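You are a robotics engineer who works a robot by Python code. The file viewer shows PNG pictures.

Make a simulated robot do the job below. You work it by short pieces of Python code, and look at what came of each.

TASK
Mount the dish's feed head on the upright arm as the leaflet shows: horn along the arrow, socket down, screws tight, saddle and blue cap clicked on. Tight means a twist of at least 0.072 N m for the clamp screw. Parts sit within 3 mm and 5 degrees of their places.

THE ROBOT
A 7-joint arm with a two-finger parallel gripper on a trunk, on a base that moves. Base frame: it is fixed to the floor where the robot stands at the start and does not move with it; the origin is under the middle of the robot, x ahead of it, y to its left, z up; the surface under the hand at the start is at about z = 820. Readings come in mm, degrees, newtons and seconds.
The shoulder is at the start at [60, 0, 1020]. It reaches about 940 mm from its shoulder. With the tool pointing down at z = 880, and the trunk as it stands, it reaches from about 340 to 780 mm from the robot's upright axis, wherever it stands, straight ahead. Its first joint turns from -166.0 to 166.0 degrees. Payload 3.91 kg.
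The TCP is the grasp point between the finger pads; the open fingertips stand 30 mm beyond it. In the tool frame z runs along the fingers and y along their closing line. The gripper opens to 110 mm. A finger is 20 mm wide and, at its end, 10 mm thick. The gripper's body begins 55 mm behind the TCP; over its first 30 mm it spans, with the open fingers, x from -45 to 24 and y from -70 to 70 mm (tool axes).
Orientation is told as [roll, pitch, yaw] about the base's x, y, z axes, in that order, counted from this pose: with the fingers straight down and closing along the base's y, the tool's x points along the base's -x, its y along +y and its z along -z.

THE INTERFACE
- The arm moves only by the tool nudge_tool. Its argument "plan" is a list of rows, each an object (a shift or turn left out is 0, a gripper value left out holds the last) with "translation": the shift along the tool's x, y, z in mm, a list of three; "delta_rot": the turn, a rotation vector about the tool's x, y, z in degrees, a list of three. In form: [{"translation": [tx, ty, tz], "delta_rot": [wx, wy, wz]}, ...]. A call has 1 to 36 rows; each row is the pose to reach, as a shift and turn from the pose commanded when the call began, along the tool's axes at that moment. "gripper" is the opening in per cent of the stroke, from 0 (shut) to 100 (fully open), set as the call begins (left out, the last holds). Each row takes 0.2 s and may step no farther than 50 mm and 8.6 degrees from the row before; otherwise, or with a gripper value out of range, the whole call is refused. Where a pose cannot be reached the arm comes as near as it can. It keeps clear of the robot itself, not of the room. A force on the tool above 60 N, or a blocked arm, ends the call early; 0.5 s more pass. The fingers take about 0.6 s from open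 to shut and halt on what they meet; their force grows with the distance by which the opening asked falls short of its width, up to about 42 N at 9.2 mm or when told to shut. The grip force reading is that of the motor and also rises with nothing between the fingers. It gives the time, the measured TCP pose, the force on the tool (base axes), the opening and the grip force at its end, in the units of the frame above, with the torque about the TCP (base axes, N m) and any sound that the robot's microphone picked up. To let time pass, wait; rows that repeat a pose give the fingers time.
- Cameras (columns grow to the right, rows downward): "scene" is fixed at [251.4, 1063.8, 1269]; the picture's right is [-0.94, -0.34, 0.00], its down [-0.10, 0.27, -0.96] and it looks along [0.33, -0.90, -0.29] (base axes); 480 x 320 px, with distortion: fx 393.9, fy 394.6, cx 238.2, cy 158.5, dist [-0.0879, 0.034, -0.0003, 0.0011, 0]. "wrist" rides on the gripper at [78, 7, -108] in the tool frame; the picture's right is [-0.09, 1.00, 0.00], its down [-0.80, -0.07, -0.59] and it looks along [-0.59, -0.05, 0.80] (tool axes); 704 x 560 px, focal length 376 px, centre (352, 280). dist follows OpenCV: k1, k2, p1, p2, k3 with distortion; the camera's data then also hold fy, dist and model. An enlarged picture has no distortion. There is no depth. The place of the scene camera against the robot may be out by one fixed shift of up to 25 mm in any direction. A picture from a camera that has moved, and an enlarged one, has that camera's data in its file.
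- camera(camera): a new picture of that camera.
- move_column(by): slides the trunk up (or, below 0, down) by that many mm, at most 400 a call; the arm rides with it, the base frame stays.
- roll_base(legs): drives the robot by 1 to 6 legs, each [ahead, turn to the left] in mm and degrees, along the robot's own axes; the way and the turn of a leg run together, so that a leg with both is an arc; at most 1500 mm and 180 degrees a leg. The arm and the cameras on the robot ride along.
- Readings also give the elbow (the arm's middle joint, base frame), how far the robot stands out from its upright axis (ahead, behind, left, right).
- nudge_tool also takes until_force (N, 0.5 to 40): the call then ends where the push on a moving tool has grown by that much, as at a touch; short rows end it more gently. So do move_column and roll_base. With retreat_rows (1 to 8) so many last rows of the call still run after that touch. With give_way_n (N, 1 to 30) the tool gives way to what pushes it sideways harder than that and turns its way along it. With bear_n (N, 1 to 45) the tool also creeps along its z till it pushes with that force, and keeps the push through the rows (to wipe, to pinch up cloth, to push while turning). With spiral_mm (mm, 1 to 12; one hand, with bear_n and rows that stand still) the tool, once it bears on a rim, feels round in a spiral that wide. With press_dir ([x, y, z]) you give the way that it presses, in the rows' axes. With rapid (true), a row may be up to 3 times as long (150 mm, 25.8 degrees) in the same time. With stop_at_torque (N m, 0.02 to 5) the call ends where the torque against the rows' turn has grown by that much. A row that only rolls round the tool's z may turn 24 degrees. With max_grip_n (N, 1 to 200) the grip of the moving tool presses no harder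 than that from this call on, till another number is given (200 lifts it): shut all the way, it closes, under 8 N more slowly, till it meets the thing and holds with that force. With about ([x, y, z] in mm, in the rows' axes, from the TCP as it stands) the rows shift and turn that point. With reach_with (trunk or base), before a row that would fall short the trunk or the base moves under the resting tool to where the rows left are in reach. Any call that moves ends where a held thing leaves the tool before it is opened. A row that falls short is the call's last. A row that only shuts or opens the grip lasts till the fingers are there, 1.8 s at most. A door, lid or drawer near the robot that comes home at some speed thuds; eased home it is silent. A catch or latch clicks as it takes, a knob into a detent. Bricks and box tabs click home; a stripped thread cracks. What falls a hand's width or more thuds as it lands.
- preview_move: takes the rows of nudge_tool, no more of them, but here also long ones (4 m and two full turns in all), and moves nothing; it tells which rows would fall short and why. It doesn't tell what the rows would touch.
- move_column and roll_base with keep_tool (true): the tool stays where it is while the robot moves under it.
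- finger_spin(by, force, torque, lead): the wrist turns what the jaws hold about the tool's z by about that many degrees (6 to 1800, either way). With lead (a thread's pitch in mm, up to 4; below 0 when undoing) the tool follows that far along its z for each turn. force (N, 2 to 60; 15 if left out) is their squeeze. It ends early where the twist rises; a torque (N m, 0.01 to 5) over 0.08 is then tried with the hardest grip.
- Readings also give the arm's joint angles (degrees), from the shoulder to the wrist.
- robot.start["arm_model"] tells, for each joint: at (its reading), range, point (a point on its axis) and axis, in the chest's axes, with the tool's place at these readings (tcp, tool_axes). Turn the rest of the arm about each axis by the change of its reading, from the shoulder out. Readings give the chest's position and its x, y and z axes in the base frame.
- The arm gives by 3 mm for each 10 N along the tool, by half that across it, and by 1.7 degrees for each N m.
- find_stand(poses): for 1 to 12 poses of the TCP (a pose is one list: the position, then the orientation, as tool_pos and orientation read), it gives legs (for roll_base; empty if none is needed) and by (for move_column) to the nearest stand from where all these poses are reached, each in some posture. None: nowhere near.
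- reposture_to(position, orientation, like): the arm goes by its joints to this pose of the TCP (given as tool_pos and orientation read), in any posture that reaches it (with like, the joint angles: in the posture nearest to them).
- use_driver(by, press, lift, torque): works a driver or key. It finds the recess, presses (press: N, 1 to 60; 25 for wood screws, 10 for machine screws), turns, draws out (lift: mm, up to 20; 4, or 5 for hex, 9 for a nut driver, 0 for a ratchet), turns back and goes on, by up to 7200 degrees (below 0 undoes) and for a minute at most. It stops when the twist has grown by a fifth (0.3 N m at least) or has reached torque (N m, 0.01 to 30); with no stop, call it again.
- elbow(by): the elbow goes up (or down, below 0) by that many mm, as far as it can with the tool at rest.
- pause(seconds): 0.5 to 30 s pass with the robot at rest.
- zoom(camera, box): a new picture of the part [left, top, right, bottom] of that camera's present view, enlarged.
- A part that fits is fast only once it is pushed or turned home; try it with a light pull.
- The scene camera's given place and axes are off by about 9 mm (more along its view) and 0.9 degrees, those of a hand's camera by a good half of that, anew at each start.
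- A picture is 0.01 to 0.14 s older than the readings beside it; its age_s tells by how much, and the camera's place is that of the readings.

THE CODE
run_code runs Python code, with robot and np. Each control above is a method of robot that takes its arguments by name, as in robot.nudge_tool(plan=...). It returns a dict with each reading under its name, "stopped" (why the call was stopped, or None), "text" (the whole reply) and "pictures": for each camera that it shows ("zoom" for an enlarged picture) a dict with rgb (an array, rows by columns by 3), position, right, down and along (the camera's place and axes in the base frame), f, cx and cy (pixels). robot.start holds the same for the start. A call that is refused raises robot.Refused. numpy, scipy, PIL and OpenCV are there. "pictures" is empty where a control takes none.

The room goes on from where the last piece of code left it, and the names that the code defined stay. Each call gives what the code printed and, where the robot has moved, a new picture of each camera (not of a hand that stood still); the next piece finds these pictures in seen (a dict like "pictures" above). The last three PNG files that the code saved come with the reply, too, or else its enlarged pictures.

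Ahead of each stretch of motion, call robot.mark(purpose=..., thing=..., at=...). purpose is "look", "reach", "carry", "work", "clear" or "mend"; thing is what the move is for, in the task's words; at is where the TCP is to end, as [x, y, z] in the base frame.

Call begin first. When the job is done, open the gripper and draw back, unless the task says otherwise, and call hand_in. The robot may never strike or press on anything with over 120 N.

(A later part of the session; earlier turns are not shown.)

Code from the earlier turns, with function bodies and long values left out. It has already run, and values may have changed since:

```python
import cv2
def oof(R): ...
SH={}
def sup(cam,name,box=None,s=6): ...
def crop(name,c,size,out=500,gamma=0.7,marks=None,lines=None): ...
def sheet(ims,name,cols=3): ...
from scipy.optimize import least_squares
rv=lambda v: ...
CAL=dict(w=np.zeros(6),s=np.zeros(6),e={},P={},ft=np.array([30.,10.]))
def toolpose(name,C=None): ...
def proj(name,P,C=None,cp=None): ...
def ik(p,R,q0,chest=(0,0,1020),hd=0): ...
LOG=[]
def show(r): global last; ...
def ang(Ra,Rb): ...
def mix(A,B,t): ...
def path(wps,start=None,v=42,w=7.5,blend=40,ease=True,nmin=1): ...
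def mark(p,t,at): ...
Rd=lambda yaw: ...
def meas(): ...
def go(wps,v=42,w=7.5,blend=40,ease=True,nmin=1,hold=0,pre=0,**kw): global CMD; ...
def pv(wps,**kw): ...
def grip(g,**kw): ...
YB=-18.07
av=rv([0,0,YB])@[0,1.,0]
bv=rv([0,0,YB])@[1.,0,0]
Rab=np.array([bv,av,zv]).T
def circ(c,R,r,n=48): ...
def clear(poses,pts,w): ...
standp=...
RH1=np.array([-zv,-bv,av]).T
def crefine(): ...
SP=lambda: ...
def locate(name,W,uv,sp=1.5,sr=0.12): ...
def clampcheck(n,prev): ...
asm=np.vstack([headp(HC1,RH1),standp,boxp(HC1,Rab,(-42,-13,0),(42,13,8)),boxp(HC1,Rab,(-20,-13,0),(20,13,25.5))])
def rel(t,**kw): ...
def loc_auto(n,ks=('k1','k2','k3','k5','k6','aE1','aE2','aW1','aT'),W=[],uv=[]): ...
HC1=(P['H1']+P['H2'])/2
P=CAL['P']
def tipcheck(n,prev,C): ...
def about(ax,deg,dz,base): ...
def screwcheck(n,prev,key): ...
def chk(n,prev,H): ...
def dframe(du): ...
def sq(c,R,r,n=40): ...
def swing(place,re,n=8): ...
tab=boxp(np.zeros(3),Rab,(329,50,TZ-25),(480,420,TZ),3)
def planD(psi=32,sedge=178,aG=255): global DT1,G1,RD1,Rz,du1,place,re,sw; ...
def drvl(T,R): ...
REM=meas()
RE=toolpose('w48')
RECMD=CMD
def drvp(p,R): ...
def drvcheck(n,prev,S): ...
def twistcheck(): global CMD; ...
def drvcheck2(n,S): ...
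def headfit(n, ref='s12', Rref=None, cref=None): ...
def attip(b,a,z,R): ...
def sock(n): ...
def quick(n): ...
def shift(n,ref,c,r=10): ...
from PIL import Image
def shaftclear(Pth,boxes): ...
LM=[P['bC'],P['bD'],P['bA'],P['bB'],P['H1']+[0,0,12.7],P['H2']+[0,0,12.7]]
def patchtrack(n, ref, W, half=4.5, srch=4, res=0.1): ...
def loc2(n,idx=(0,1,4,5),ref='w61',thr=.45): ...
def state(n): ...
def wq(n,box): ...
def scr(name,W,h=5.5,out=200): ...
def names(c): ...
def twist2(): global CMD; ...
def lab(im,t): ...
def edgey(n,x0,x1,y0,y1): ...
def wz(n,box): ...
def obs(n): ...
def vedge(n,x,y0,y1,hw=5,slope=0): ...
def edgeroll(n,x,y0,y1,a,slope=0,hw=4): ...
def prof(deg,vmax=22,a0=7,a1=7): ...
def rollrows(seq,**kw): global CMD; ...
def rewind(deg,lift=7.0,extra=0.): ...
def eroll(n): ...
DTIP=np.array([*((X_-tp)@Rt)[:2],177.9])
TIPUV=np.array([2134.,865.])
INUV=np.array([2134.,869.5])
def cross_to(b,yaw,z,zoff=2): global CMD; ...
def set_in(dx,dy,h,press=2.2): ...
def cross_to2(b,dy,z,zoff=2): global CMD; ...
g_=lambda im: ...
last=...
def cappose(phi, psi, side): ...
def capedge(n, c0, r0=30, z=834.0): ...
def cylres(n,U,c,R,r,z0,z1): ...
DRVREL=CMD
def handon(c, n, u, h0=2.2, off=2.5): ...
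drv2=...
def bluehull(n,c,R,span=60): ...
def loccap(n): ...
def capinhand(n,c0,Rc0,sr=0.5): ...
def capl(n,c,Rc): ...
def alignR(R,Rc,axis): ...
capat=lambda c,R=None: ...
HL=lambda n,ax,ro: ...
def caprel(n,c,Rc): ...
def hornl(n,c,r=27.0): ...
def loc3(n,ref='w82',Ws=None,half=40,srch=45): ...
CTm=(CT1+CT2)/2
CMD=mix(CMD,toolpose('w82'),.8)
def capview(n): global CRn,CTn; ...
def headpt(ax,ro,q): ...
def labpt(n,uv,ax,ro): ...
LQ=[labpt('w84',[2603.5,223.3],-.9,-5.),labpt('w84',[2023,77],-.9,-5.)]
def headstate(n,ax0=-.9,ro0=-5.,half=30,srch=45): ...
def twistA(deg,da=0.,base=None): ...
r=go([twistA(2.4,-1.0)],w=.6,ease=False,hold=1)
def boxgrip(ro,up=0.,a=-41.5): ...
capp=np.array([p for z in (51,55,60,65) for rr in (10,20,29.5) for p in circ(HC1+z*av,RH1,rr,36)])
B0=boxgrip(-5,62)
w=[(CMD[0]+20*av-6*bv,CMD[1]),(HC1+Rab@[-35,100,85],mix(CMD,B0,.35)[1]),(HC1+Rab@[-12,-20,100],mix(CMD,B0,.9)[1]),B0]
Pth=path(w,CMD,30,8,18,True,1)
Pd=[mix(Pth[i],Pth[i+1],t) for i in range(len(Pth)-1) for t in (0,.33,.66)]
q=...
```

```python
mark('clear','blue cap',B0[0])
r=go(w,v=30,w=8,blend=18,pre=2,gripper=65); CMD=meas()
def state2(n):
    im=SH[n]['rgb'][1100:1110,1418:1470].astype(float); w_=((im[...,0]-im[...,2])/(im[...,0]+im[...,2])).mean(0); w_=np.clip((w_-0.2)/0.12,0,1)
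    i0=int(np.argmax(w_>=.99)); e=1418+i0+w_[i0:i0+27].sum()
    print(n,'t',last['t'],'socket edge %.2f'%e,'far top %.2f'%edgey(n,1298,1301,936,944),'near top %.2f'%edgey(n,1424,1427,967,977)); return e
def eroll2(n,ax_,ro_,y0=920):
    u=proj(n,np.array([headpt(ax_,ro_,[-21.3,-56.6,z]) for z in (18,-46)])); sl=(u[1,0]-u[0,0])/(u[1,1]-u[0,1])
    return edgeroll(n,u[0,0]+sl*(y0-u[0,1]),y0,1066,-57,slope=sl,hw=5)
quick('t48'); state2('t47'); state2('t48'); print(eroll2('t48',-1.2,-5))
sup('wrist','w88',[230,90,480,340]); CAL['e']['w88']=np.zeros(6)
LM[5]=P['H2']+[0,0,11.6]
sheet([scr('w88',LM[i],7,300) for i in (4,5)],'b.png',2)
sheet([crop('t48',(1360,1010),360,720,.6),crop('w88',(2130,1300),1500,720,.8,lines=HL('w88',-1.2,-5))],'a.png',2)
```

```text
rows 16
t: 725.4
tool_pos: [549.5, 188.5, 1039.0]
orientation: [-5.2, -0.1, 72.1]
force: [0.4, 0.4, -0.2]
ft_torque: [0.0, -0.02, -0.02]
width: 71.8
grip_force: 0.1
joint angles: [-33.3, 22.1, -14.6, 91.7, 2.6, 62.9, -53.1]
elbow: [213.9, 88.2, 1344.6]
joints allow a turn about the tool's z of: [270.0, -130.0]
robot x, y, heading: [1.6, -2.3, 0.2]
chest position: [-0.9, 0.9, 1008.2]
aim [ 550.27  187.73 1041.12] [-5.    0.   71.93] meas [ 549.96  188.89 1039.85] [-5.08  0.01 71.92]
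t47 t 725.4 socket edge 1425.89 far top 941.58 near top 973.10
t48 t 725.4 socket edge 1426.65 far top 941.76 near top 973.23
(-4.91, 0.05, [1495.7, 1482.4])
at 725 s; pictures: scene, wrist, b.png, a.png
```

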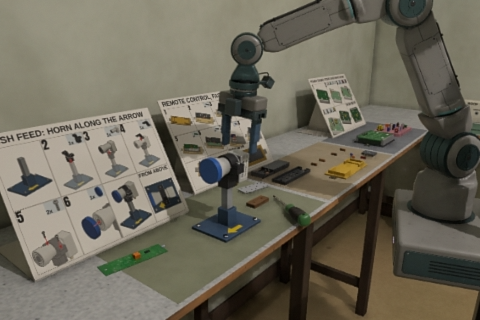

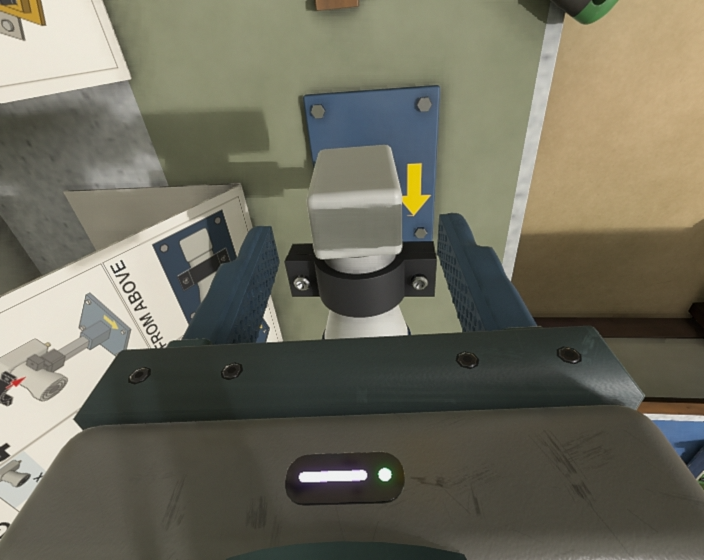

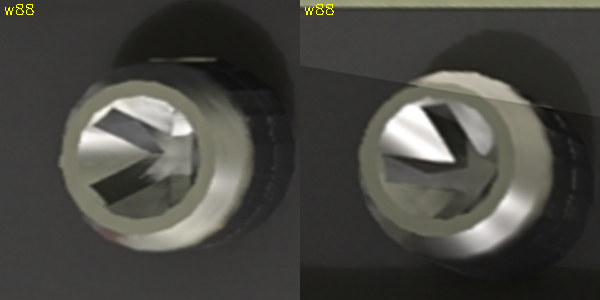

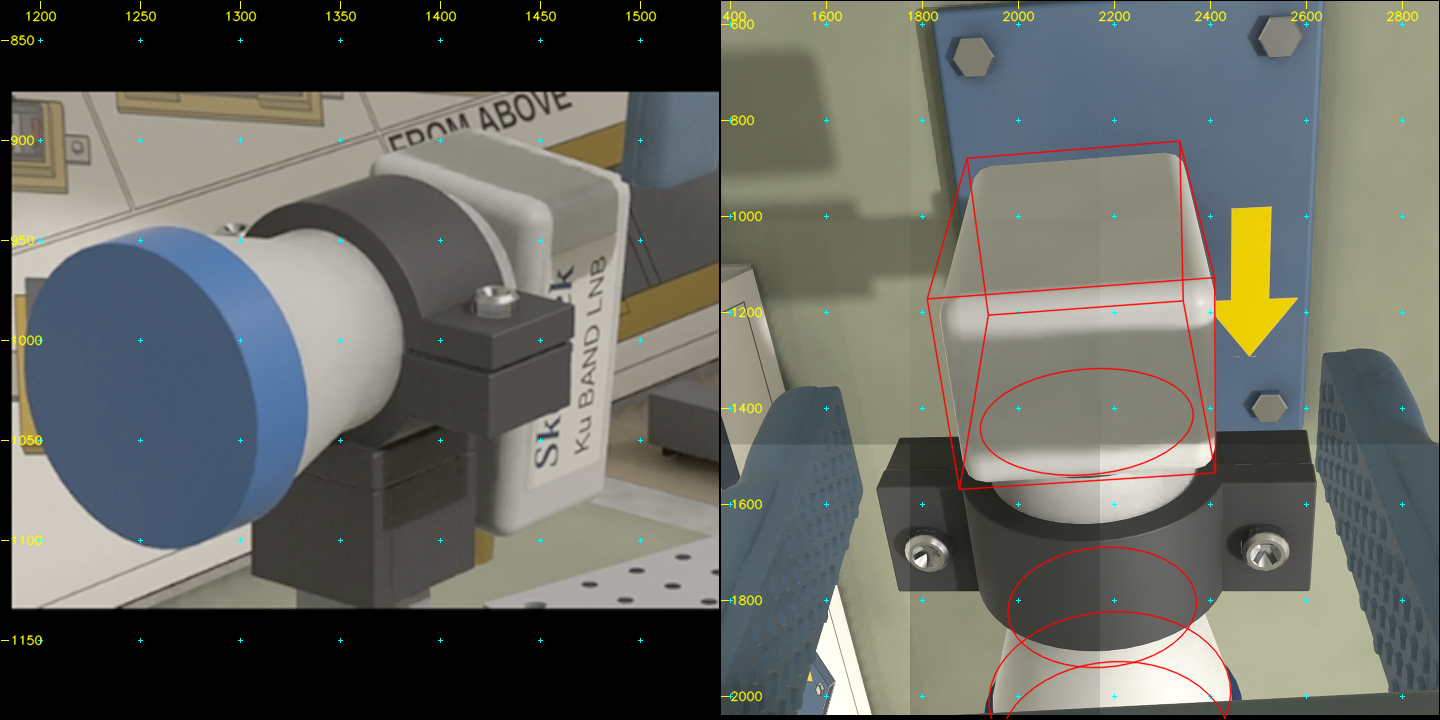

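```python
Wb=[];Ub=[]
for k,ref in (('bD','w60'),('bA','w60'),('aT','w70'),('aW1','w70'),('aE1','w70'),('aE2','w70')):
    uv,s=patchtrack('w88',ref,P[k],half=7 if k[0]=='b' else 4); print(k,round(s,2),end=' ')
    if s>.6: Wb.append(P[k]);Ub.append(uv)
Wb+=[LM[4],LM[5]]; Ub+=[proj('w88',LM[4]-(138-150)*14/300*av-(157-150)*14/300*bv),proj('w88',LM[5]-(141-150)*14/300*av-(160-150)*14/300*bv)]
locate('w88',Wb,Ub,sp=2,sr=.2); CMD=mix(CMD,toolpose('w88'),.8)
BG=boxgrip(-4.95,2)
mark('mend','feed head',BG[0])
r=go([BG],v=16,gripper=52)
sup('wrist','w89',[230,150,480,340]); CAL['e']['w89']=np.zeros(6)
sheet([crop('w89',(2130,1500),1500,720,.8,lines=HL('w89',-1.2,-5))],'a.png',1); print((meas()[0]-HC1)@Rab)
```

```text
bD 0.77 bA 0.78 aT 0.93 aW1 0.96 aE1 0.98 aE2 0.98 locate [-0.15 -0.83  0.29  0.03 -0.21 -0.06] res [-0.1  0.5  1.4 -0.7 -0.   0.6 -0.2  0.2 -0.4 -0.2 -1.  -0.1 -0.2 -0.3  0.3  0.2]
rows 6
t: 727.1
tool_pos: [555.2, 185.2, 980.2]
orientation: [-5.1, 0.0, 72.0]
force: [-0.6, 0.4, 0.3]
ft_torque: [0.04, 0.0, 0.0]
width: 56.9
grip_force: 0.0
joint angles: [-32.0, 25.8, -13.6, 96.1, 3.4, 54.8, -53.9]
elbow: [230.2, 99.9, 1333.6]
joints allow a turn about the tool's z of: [270.0, -170.0]
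robot x, y, heading: [1.6, -2.3, 0.2]
chest position: [-1.1, 0.7, 1008.2]
aim [555.24 186.11 981.35] [-4.95  0.   71.93] meas [556.25 186.09 981.18] [-5.05  0.05 71.92]
[  0.8  -41.21   1.82]
at 727 s; pictures: scene, wrist, a.png
```

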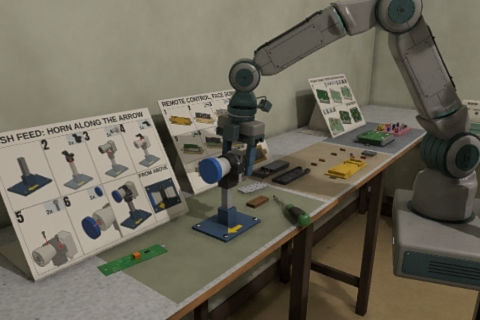

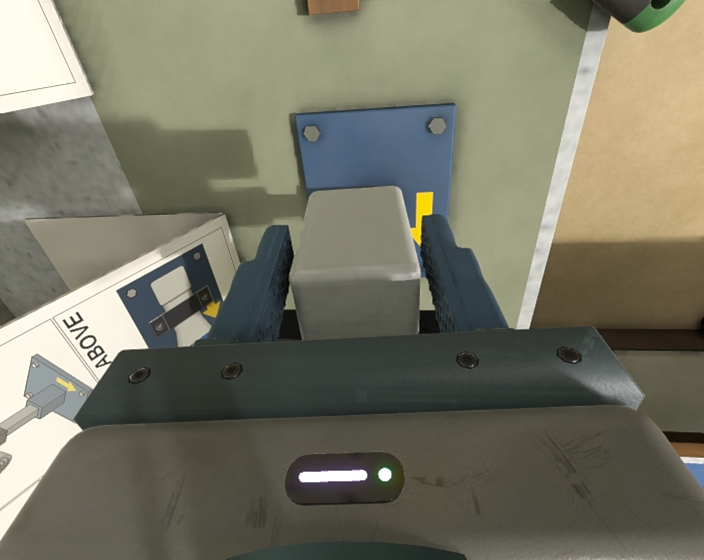

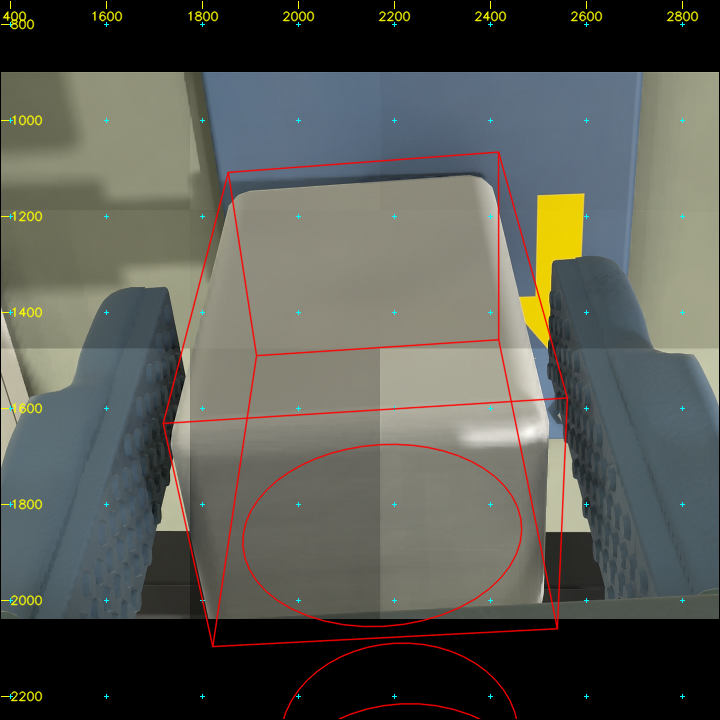

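```python
r=grip(0,max_grip_n=200); print('bav',np.array(r['force'])@Rab,np.array(r['ft_torque'])@Rab)
def rollhead(deg,base=None):
    base=base or CMD; Rr=rv(av*deg); return (HC1+Rr@(base[0]-HC1),Rr@base[1])
r=go([rollhead(4.0)],w=.5,ease=False,hold=1,stop_at_torque=1.2); print('bav',np.array(r['force'])@Rab,np.array(r['ft_torque'])@Rab)
quick('t49'); state2('t49')
sheet([crop(k,(1420,1030),200,500,.6) for k in ('t48','t49')],'a.png',2)
```

```text
t: 728.0
tool_pos: [555.0, 185.7, 979.9]
orientation: [-4.7, -0.2, 71.9]
force: [-0.7, -1.0, -0.2]
mean force: [-0.39, -0.15, 0.09]
ft_torque: [0.02, -0.02, -0.03]
width: 43.8
grip_force: 41.9
joint angles: [-31.8, 25.8, -13.4, 96.1, 3.7, 54.9, -54.1]
elbow: [233.4, 100.0, 1335.2]
joints allow a turn about the tool's z of: [270.0, -170.0]
robot x, y, heading: [1.6, -2.3, 0.2]
chest position: [-1.1, 0.8, 1008.2]
bav [-0.36 -1.17 -0.2 ] [ 0.03 -0.01 -0.03]
rows 10
t: 730.7
tool_pos: [555.3, 185.6, 979.9]
orientation: [-1.4, -0.1, 71.9]
force: [-1.9, 0.6, 0.1]
ft_torque: [0.03, -0.35, -0.01]
width: 43.8
grip_force: 41.8
joint angles: [-30.0, 27.0, -12.4, 93.9, 5.8, 58.6, -56.0]
elbow: [242.2, 93.8, 1328.2]
joints allow a turn about the tool's z of: [270.0, -170.0]
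robot x, y, heading: [1.6, -2.3, 0.2]
chest position: [-1.3, 0.8, 1008.1]
aim [555.37 186.07 981.36] [-0.95  0.   71.93] meas [555.32 185.77 980.53] [-1.42 -0.13 71.9 ]
bav [-1.99 -0.02  0.1 ] [ 0.14 -0.32 -0.01]
t49 t 730.7 socket edge 1433.33 far top 941.87 near top 973.15
at 731 s; pictures: scene, wrist, a.png
```

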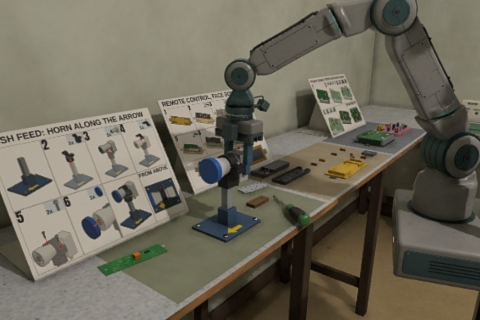

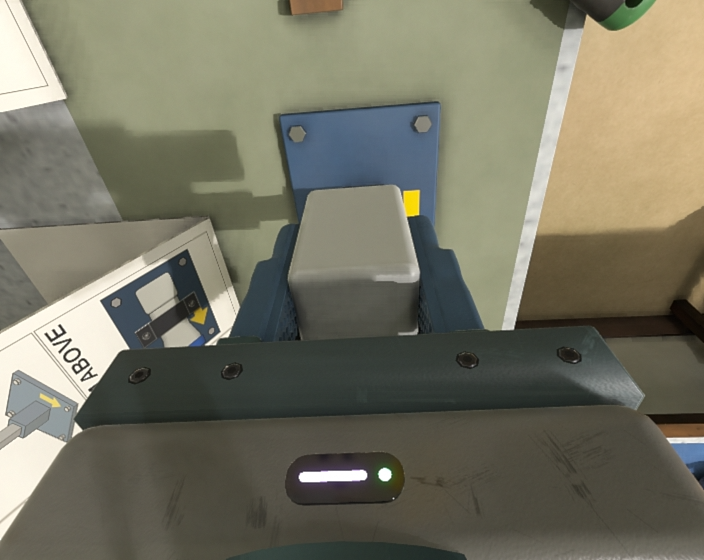

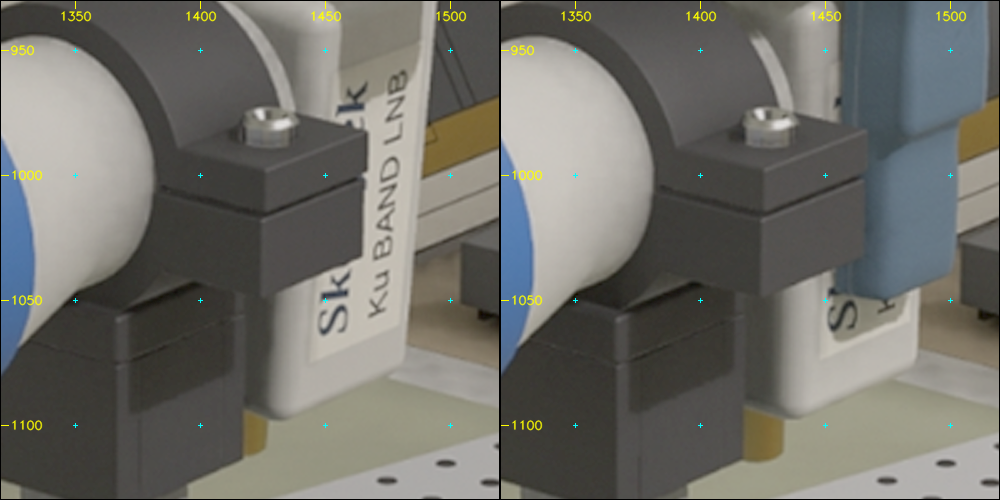

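```python
pp=rollhead(1.5)
r=go([(pp[0]+1.2*av,pp[1])],w=.4,ease=False,hold=2,stop_at_torque=1.0); print('bav',np.array(r['force'])@Rab,np.array(r['ft_torque'])@Rab)
quick('t50'); e_=state2('t50')
mark('clear','feed head',CMD[0]+[0,0,62])
r=go([(CMD[0]+[0,0,62],CMD[1])],v=18,pre=2,gripper=52); CMD=meas()
quick('t51'); state2('t51'); print(eroll2('t51',-1.0,0,y0=930))
sup('wrist','w90',[230,90,480,340]); CAL['e']['w90']=np.zeros(6)
sheet([scr(k,LM[i],7,300) for k in ('w88','w90') for i in (4,5)],'b.png',4)
sheet([crop(k,(1400,1020),240,600,.6) for k in ('t50','t51')],'a.png',2)
```

```text
rows 6
t: 732.0
tool_pos: [555.3, 185.7, 979.9]
orientation: [0.4, -0.2, 71.9]
force: [-4.6, -1.5, 0.2]
mean force: [-2.18, -1.77, 0.69]
ft_torque: [0.04, -0.28, 0.0]
width: 43.8
grip_force: 41.8
joint angles: [-30.5, 27.9, -13.8, 92.7, 7.8, 60.6, -57.6]
elbow: [246.5, 98.6, 1329.2]
joints allow a turn about the tool's z of: [270.0, -170.0]
robot x, y, heading: [1.6, -2.3, 0.2]
chest position: [-1.4, 0.6, 1008.4]
aim [555.8  187.19 981.36] [ 0.55  0.   71.93] meas [555.88 185.43 981.05] [ 0.39 -0.26 71.87]
bav [-3.91 -2.85  0.2 ] [ 0.12 -0.25  0.  ]
t50 t 732.0 socket edge 1437.04 far top 941.87 near top 973.19
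rows 8
t: 734.6
tool_pos: [556.2, 186.3, 1041.9]
orientation: [0.8, 0.2, 71.9]
force: [-0.6, -0.2, 0.0]
ft_torque: [0.01, -0.02, -0.01]
width: 57.7
grip_force: 0.0
joint angles: [-30.2, 25.1, -13.6, 86.6, 6.6, 69.8, -56.4]
elbow: [233.6, 91.8, 1335.9]
joints allow a turn about the tool's z of: [270.0, -130.0]
robot x, y, heading: [1.6, -2.4, 0.2]
chest position: [-1.1, 0.7, 1008.5]
aim [ 555.8   187.19 1043.36] [ 0.55  0.   71.93] meas [ 556.24  187.66 1042.29] [ 0.79  0.15 71.89]
t51 t 734.6 socket edge 1438.00 far top 941.79 near top 974.03
(0.37, 0.05, [1492.0, 1490.4])
at 735 s; pictures: scene, wrist, b.png, a.png
```

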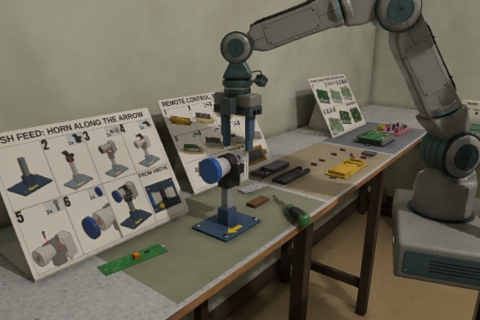

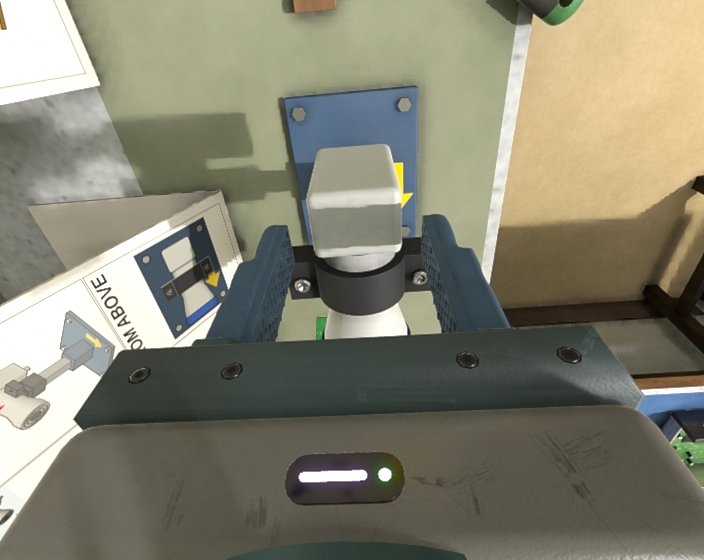

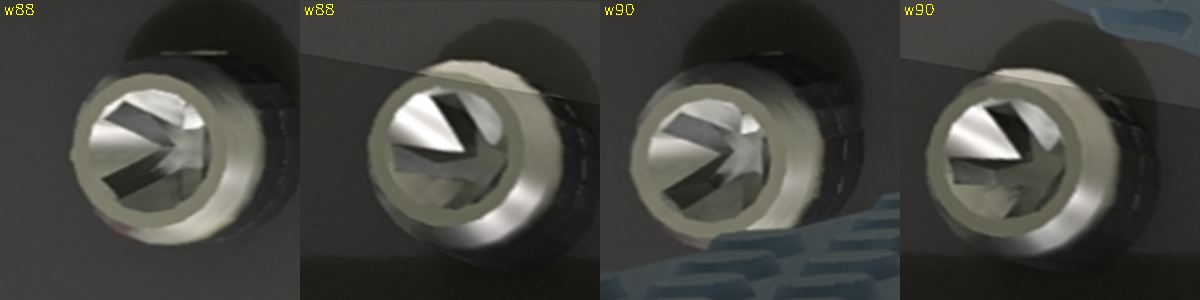

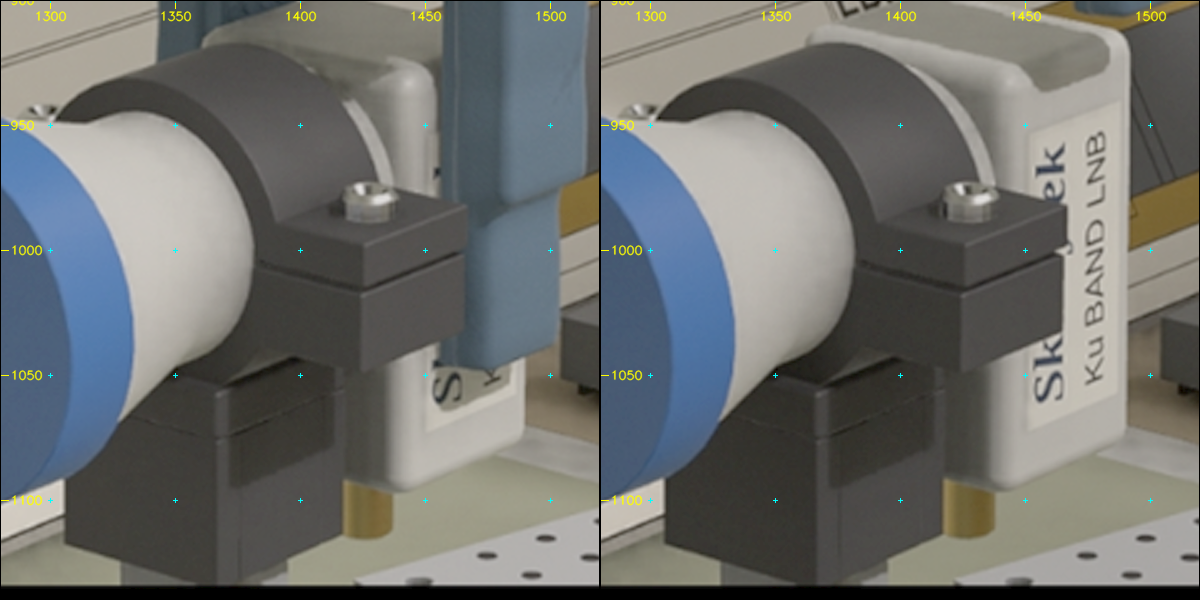

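```python
import inspect
print([k for k in SH.keys()][-12:])
ims_=[np.hstack([scr(n_,LM[i_],7,300) for n_ in ['w88','w90']]) for i_ in (4,5)]
Image.fromarray(np.vstack(ims_).astype(np.uint8)).save('cmp.png')
print('DRVREL',DRVREL[0],oof(DRVREL[1]),'RE',RE[0],oof(RE[1]),'RECMD',RECMD[0],oof(RECMD[1]),'REM',REM[0],oof(REM[1]))
print(LM, DTIP)
```

```text
['w83', 'w84', 'w85', 'w86', 'w87', 't48', 'w88', 'w89', 't49', 't50', 't51', 'w90']
DRVREL [397.62 147.98 836.77] [  3.52  86.47 132.02] RE [397.99 150.43 836.56] [  2.6   86.7  130.97] RECMD [397.34 150.55 836.24] [  0.    86.75 128.33] REM [398.57 150.14 836.09] [  3.12  86.7  131.47]
[array([627.2 , 267.5 , 831.61]), array([591.16, 156.73, 831.6 ]), array([509.5 , 183.65, 831.59]), array([545.12, 293.84, 831.6 ]), array([537.  , 235.77, 990.56]), array([599.56, 215.25, 990.25])] [ -1.46  -0.03 177.9 ]
at 735 s; pictures: cmp.png
```

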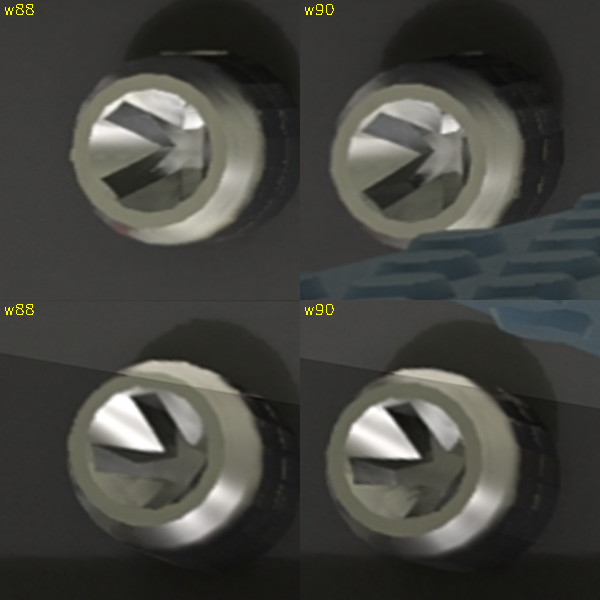

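```python
for i in [130,131,132,138,139,140,141,142,143,144,155,160]:
    r_=LOG[i]; print(i,r_['t'],r_['tool_pos'],r_['orientation'],r_['joint angles'],r_['chest position'],r_['width'])
for i,r_ in enumerate(LOG[:86]):
    if abs(r_['orientation'][1])>60 or 395<r_['tool_pos'][0]<420 or r_['tool_pos'][1]<-400: print(i,r_['t'],r_['tool_pos'],r_['orientation'],r_['joint angles'],r_['chest position'],r_['width'])
sup('scene','s_')
Image.fromarray(cv2.resize(SH['s_']['rgb'],(1440,960),interpolation=cv2.INTER_AREA)).save('a.png')
```

```text
130 623.6 [536.2, 234.6, 1166.3] [0.1, 0.4, -175.9] [-71.1, 45.1, -77.9, 84.3, 44.0, 85.1, 169.6] [-0.8, 0.9, 1108.5] 32.8
131 628.3 [600.6, 216.1, 1169.8] [-0.4, 0.3, -17.2] [-44.8, 36.7, -40.0, 70.0, 22.7, 81.5, 24.4] [0.1, 1.1, 1107.1] 32.8
132 629.3 [600.3, 217.5, 1166.8] [-0.4, 0.3, -17.4] [-44.9, 36.8, -40.0, 70.4, 22.7, 81.0, 24.5] [-0.3, 0.7, 1107.3] 32.8
138 666.6 [600.3, 215.7, 1165.4] [-0.1, 0.5, -26.4] [-45.3, 37.4, -41.6, 70.4, 24.2, 81.3, 32.5] [-2.1, 0.2, 1107.7] 32.8
139 678.3 [561.9, 211.3, 1199.8] [0.2, -0.1, 7.8] [-47.1, 28.4, -37.3, 76.7, 17.1, 80.4, 2.7] [-0.3, 0.1, 1106.9] 32.8
140 683.0 [398.3, 146.4, 947.3] [3.5, 86.5, 132.1] [-79.0, 57.1, -25.4, 125.9, -61.9, 67.5, -9.8] [0.3, 0.5, 1109.6] 32.8
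141 684.8 [397.9, 147.7, 847.4] [3.3, 86.6, 131.6] [-79.6, 57.1, -26.1, 125.8, -61.5, 67.2, -10.3] [0.2, 0.3, 1007.4] 32.8
142 686.7 [397.7, 146.8, 836.7] [3.7, 86.5, 132.2] [-79.2, 58.6, -25.5, 125.2, -61.3, 66.8, -9.4] [0.2, 0.4, 1007.4] 32.8
143 687.3 [397.7, 146.9, 836.7] [3.9, 86.5, 132.3] [-79.2, 58.6, -25.5, 125.2, -61.3, 66.8, -9.4] [0.1, 0.3, 1007.4] 50.7
144 692.7 [557.4, 392.9, 873.3] [-0.3, -35.1, -12.8] [-71.7, 49.7, -36.6, 90.1, -7.9, 29.6, 69.4] [0.2, 0.3, 1007.8] 76.8
155 725.4 [549.5, 188.5, 1039.0] [-5.2, -0.1, 72.1] [-33.3, 22.1, -14.6, 91.7, 2.6, 62.9, -53.1] [-0.9, 0.9, 1008.2] 71.8
160 734.6 [556.2, 186.3, 1041.9] [0.8, 0.2, 71.9] [-30.2, 25.1, -13.6, 86.6, 6.6, 69.8, -56.4] [-1.1, 0.7, 1008.5] 57.7
20 46.8 [503.8, -513.1, 897.2] [0.3, 0.0, 49.3] [34.2, 60.6, -37.0, 52.6, 32.8, 75.6, -113.1] [-0.3, 0.9, 998.7] 101.1
21 48.0 [508.3, -514.2, 853.7] [0.1, 0.1, 49.3] [34.1, 63.4, -35.5, 54.1, 33.2, 70.8, -113.3] [-0.2, 0.5, 998.7] 94.5
22 49.1 [506.7, -515.1, 851.8] [0.0, 0.1, 49.5] [34.3, 63.4, -35.4, 54.4, 33.2, 70.5, -113.5] [-0.3, 0.7, 998.7] 83.3
52 105.4 [583.4, -424.9, 897.8] [0.1, 0.0, -17.8] [21.4, 60.5, -42.2, 55.5, 37.2, 75.2, -38.6] [-0.4, -0.1, 999.8] 50.9
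53 106.6 [580.0, -427.4, 855.1] [0.1, -0.1, -17.8] [21.7, 62.9, -40.6, 57.7, 37.9, 70.7, -39.7] [-0.4, -0.2, 999.8] 50.9
54 107.1 [579.9, -427.5, 855.3] [-0.3, 0.0, -17.7] [21.7, 63.0, -40.6, 57.5, 37.7, 70.9, -39.5] [-0.5, -0.1, 999.8] 32.2
55 111.9 [413.6, 129.3, 864.8] [0.3, -0.3, 130.1] [-27.6, 19.3, -8.6, 129.0, 5.6, 32.5, -115.5] [-0.3, 0.1, 999.5] 32.2
56 113.6 [412.0, 129.4, 855.9] [-0.2, -0.1, 130.0] [-28.9, 20.2, -10.1, 129.8, 7.3, 30.4, -116.9] [0.2, 1.2, 999.8] 32.1
57 114.1 [409.9, 128.9, 855.7] [-0.2, -0.1, 130.0] [-29.0, 20.1, -10.1, 129.9, 7.3, 30.3, -116.9] [0.2, 1.2, 999.9] 50.2
58 117.4 [394.8, 146.9, 837.6] [0.5, 87.0, 130.6] [-103.4, 74.7, -51.6, 126.8, -37.3, 44.4, -30.8] [0.1, 1.4, 999.8] 50.2
59 118.2 [398.0, 149.4, 836.6] [9.2, 86.9, 137.4] [-101.6, 74.2, -51.1, 125.2, -36.4, 46.3, -32.4] [0.4, 1.3, 999.8] 50.2
60 118.7 [397.9, 149.7, 836.9] [3.2, 86.7, 131.4] [-101.7, 74.0, -51.1, 125.2, -36.4, 46.2, -32.2] [0.2, 1.4, 999.8] 32.4
61 120.7 [397.6, 148.4, 946.7] [3.1, 86.6, 131.4] [-101.8, 74.0, -51.4, 125.4, -36.3, 46.1, -32.4] [-0.4, -0.3, 1106.7] 32.4
at 735 s; pictures: a.png
```

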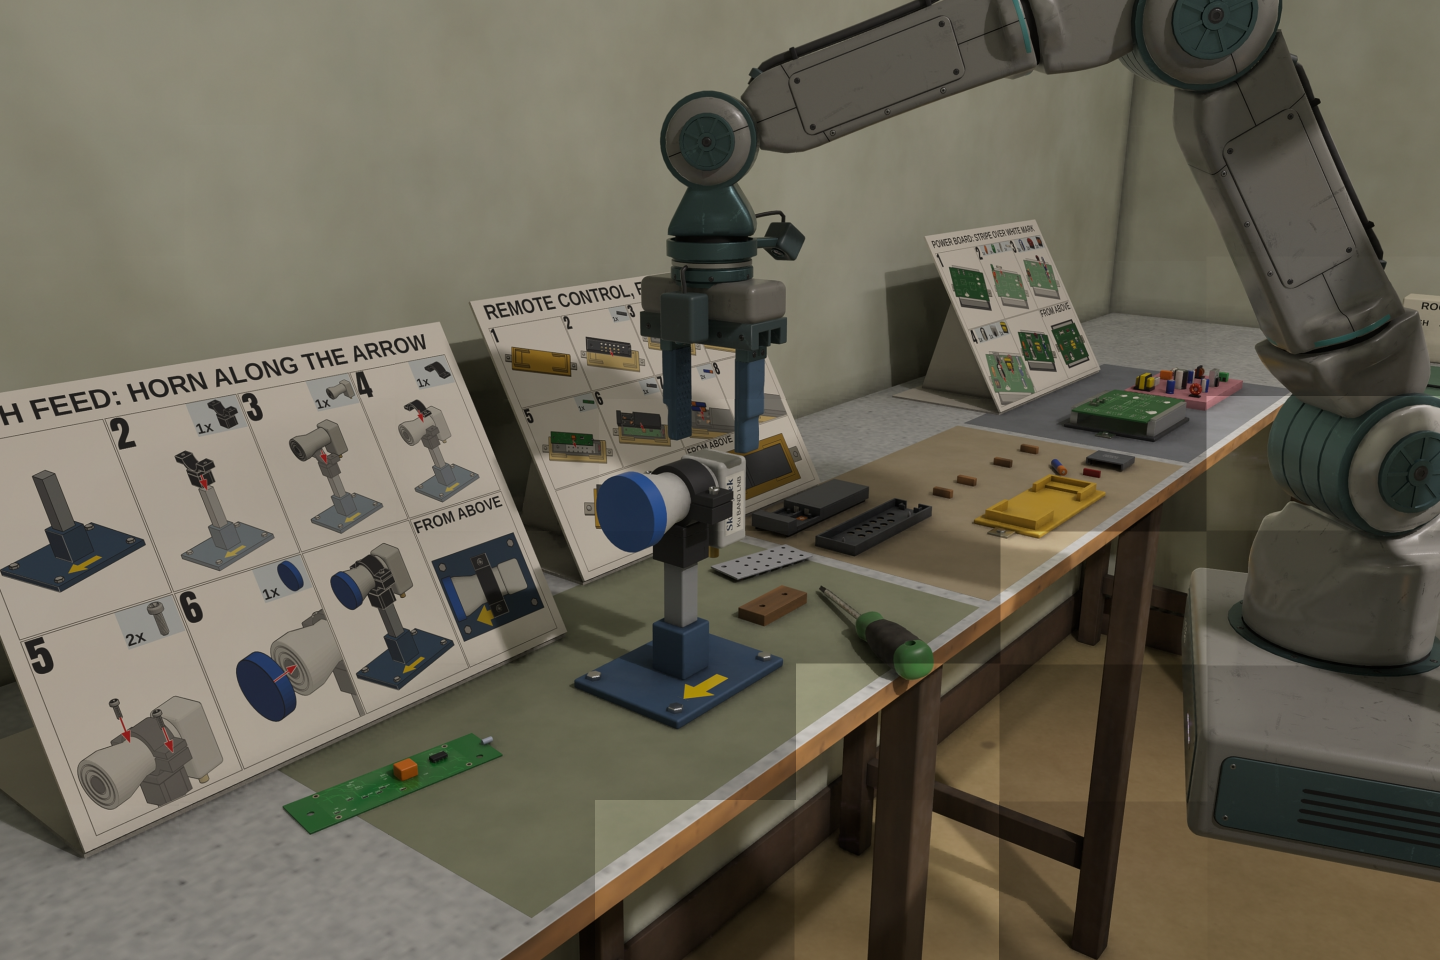

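```python
CMD=meas()
G3=(DRVREL[0].copy(),DRVREL[1])
print('angle',ang(CMD[1],G3[1]))
wA=[(np.array([500,165,1055.]),mix(CMD,G3,.15)[1]),(np.array([415,140,960.]),mix(CMD,G3,.68)[1]),(G3[0]+[0,0,30],G3[1])]
ps_=path(wA,CMD,v=10,w=2)
for nm_,pts_ in [('asm',asm),('tab',tab),('standp',standp),('capp',capp),('drv2',drv2)]:
    print(nm_,np.round(clear(ps_,pts_,52),1), np.round(clear(ps_[8:],pts_,52).min(),1))
pv(wA)
# driver in the scene picture vs where it was released
ax_=G3[1][:,2]; pts_=[G3[0]+G3[1]@DTIP, G3[0]+G3[1]@np.array([0,0,-40.])]
sheet([crop('s_',proj('s_',G3[0]+ax_*60),160,800,.6,marks=[proj('s_',p_) for p_ in pts_])],'b.png',1)
print([ (k_,SH[k_]['tp']) for k_ in SH if k_.startswith('w') and abs(SH[k_]['to'][1])>60])
```

```text
angle 100.52112531765269
asm [ 38.3  81.9 125.9 125.3  11.5  29.7  13.5  39.3] 20.4
tab [  8.2  51.6 105.3  95.5  34.7  36.3  34.9  37.8] 8.2
standp [ 44.5  88.2 138.3 131.3  39.   64.1  39.6  64.7] 44.5
capp [ 81.3 112.  177.5 131.5  83.8  89.9  84.6  91.1] 81.3
drv2 [ 20.7  55.7  75.1 125.7  17.5  17.5  17.6  17.6] 17.5
16 every row is in reach
[('w47', array([394.8, 146.9, 837.6])), ('w48', array([397.9, 149.7, 836.9])), ('w78', array([397.9, 147.7, 847.4]))]
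at 735 s; pictures: scene, wrist, b.png
```

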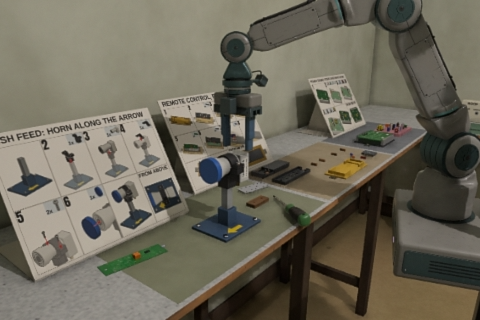

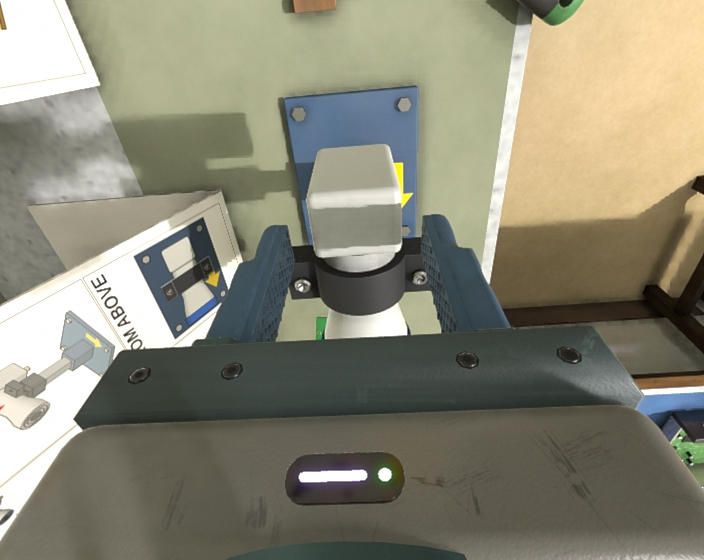

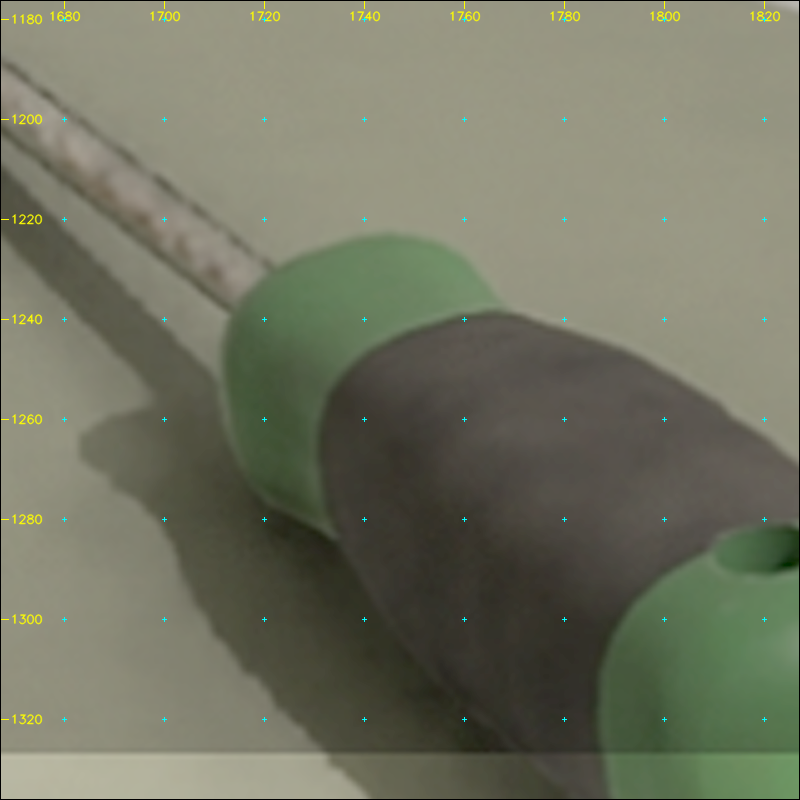

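```python
ax_=G3[1][:,2]
wA=[(np.array([500,165,1058.]),mix(CMD,G3,.15)[1]),(np.array([405,145,960.]),mix(CMD,G3,.72)[1]),(G3[0]+[0,0,32]-8*ax_,G3[1]),(G3[0]+[0,0,.3],G3[1])]
ps_=path(wA,CMD,v=10,w=2)
cl_={nm_:clear(ps_,pts_,52) for nm_,pts_ in [('asm',asm),('tab',tab),('drv2',drv2)]}; print(cl_, clear([G3],tab,52))
assert cl_['tab'].min()>=clear([G3],tab,52).min()-.5 and cl_['asm'].min()>10
mark('mend','screwdriver, to snug the clamp screws again',G3[0])
r=go(wA,v=36,gripper=48,hold=1)
sup('wrist','w91',[100,0,600,330]); CAL['e']['w91']=np.zeros(6)
sheet([crop(n_,(2150,1200),1400,600,.6) for n_ in ('w48','w78','w91')],'b.png',3)
```

```text
{'asm': array([ 44.27,  88.1 , 131.53, 133.01,  11.61,  32.23,  13.63,  39.43]), 'tab': array([ 5.23, 48.2 , 84.15, 95.64,  5.04,  6.65,  5.25, 11.63]), 'drv2': array([ 19.02,  54.02,  60.73, 124.02,  10.16,  10.16,  10.16,  10.16])} [ 5.22 48.18 83.96 95.62  4.74  6.35  4.95 11.46]
rows 17
t: 738.2
tool_pos: [398.2, 146.4, 836.1]
orientation: [-2.3, 86.5, 126.3]
force: [-0.3, 0.6, -0.5]
ft_torque: [0.0, 0.01, 0.0]
width: 52.8
grip_force: 0.2
joint angles: [-69.8, 56.1, -15.3, 125.1, -66.8, 74.7, -4.6]
elbow: [185.9, 312.2, 1190.0]
joints allow a turn about the tool's z of: [230.0, -170.0]
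robot x, y, heading: [1.6, -2.4, 0.2]
chest position: [-0.0, -0.7, 1008.8]
aim [397.62 147.98 837.07] [  3.52  86.47 132.02] meas [398.1  147.71 835.81] [ -1.66  86.46 127.04]
at 738 s; pictures: scene, wrist, b.png
```

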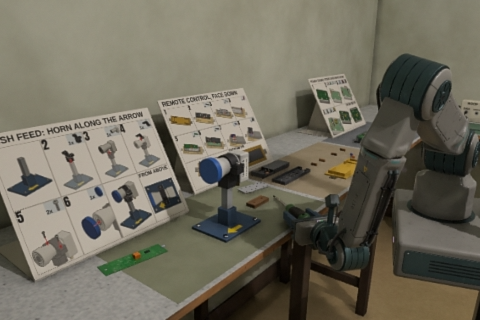

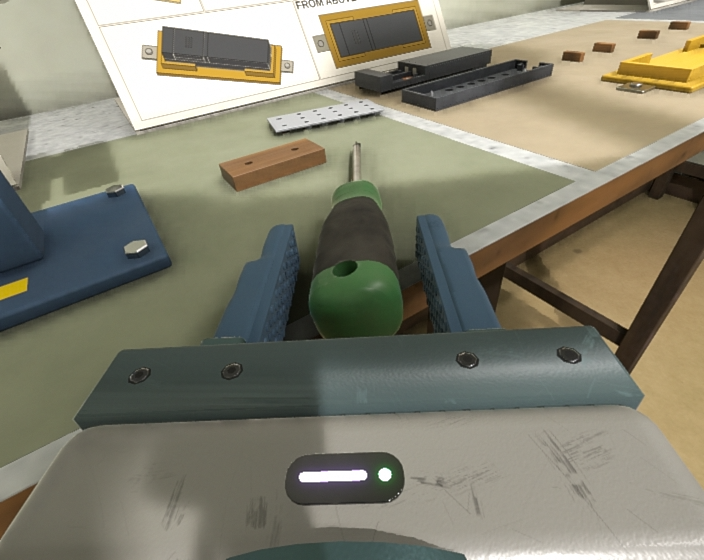

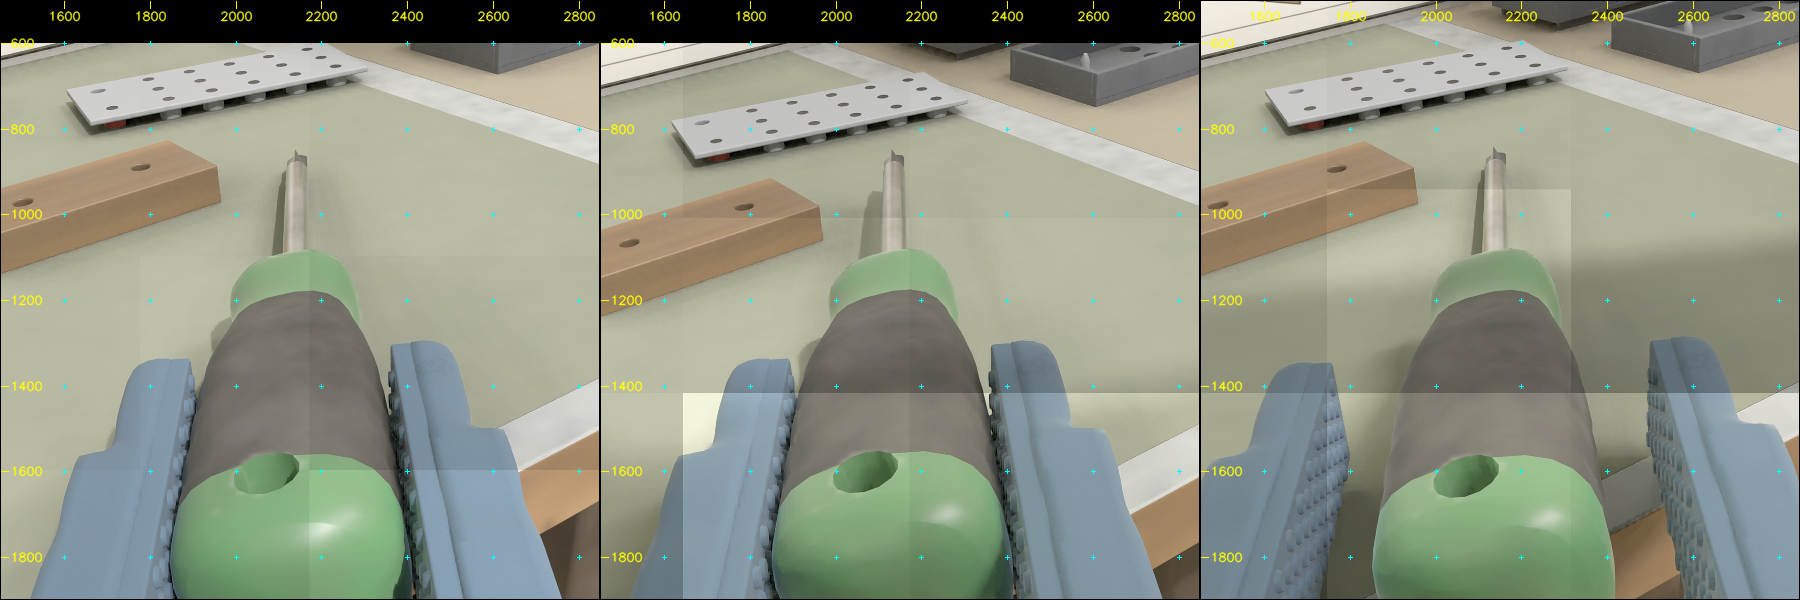

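```python
r=grip(0)
mark('mend','screwdriver, to snug the clamp screws again',G3[0]+[0,0,100])
r=show(robot.move_column(by=100)); CMD=(CMD[0]+[0,0,100],CMD[1]); print(meas()[0],CMD[0])
sup('wrist','w92',[100,0,600,330]); CAL['e']['w92']=np.zeros(6)
sheet([crop(n_,(2135,880),120,500,.6) for n_ in ('w48','w78','w92')]+[crop(n_,(2120,1620),600,500,.6) for n_ in ('w48','w78','w92')],'b.png',3)
for n_ in ('w78','w92'):
    tp_,Rt_=toolpose(n_); print(n_,proj(n_,tp_+Rt_@DTIP), proj(n_,tp_+Rt_@(DTIP+[1,0,0])),proj(n_,tp_+Rt_@(DTIP+[0,1,0])),proj(n_,tp_+Rt_@(DTIP+[0,0,1])))
print(TIPUV,INUV)
```

```text
t: 738.8
tool_pos: [398.1, 146.7, 836.6]
orientation: [-2.3, 86.4, 126.3]
force: [-0.5, 0.4, -0.5]
mean force: [0.02, -0.01, 0.42]
ft_torque: [-0.01, 0.0, 0.01]
width: 32.6
grip_force: 41.5
joint angles: [-69.8, 56.0, -15.3, 125.1, -66.7, 74.7, -4.7]
elbow: [185.9, 312.2, 1190.0]
joints allow a turn about the tool's z of: [230.0, -170.0]
robot x, y, heading: [1.6, -2.4, 0.2]
chest position: [-0.1, -0.7, 1008.8]
t: 740.6
tool_pos: [398.4, 146.9, 935.9]
orientation: [-2.1, 86.4, 126.5]
force: [-0.3, 0.3, -1.1]
ft_torque: [0.07, 0.06, 0.01]
width: 32.6
grip_force: 42.3
joint angles: [-70.3, 56.1, -15.9, 125.1, -66.4, 74.2, -4.9]
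elbow: [180.2, 311.2, 1294.0]
robot x, y, heading: [1.6, -2.4, 0.2]
chest position: [0.5, -0.1, 1109.0]
[397.25 147.05 935.7 ] [397.62 147.98 937.07]
w78 [2134.47  865.18] [2133.9   857.21] [2142.26  864.56] [2134.46  862.87]
w92 [2134.47  865.18] [2133.9   857.21] [2142.26  864.56] [2134.46  862.87]
[2134.  865.] [2134.   869.5]
at 741 s; pictures: scene, wrist, b.png
```

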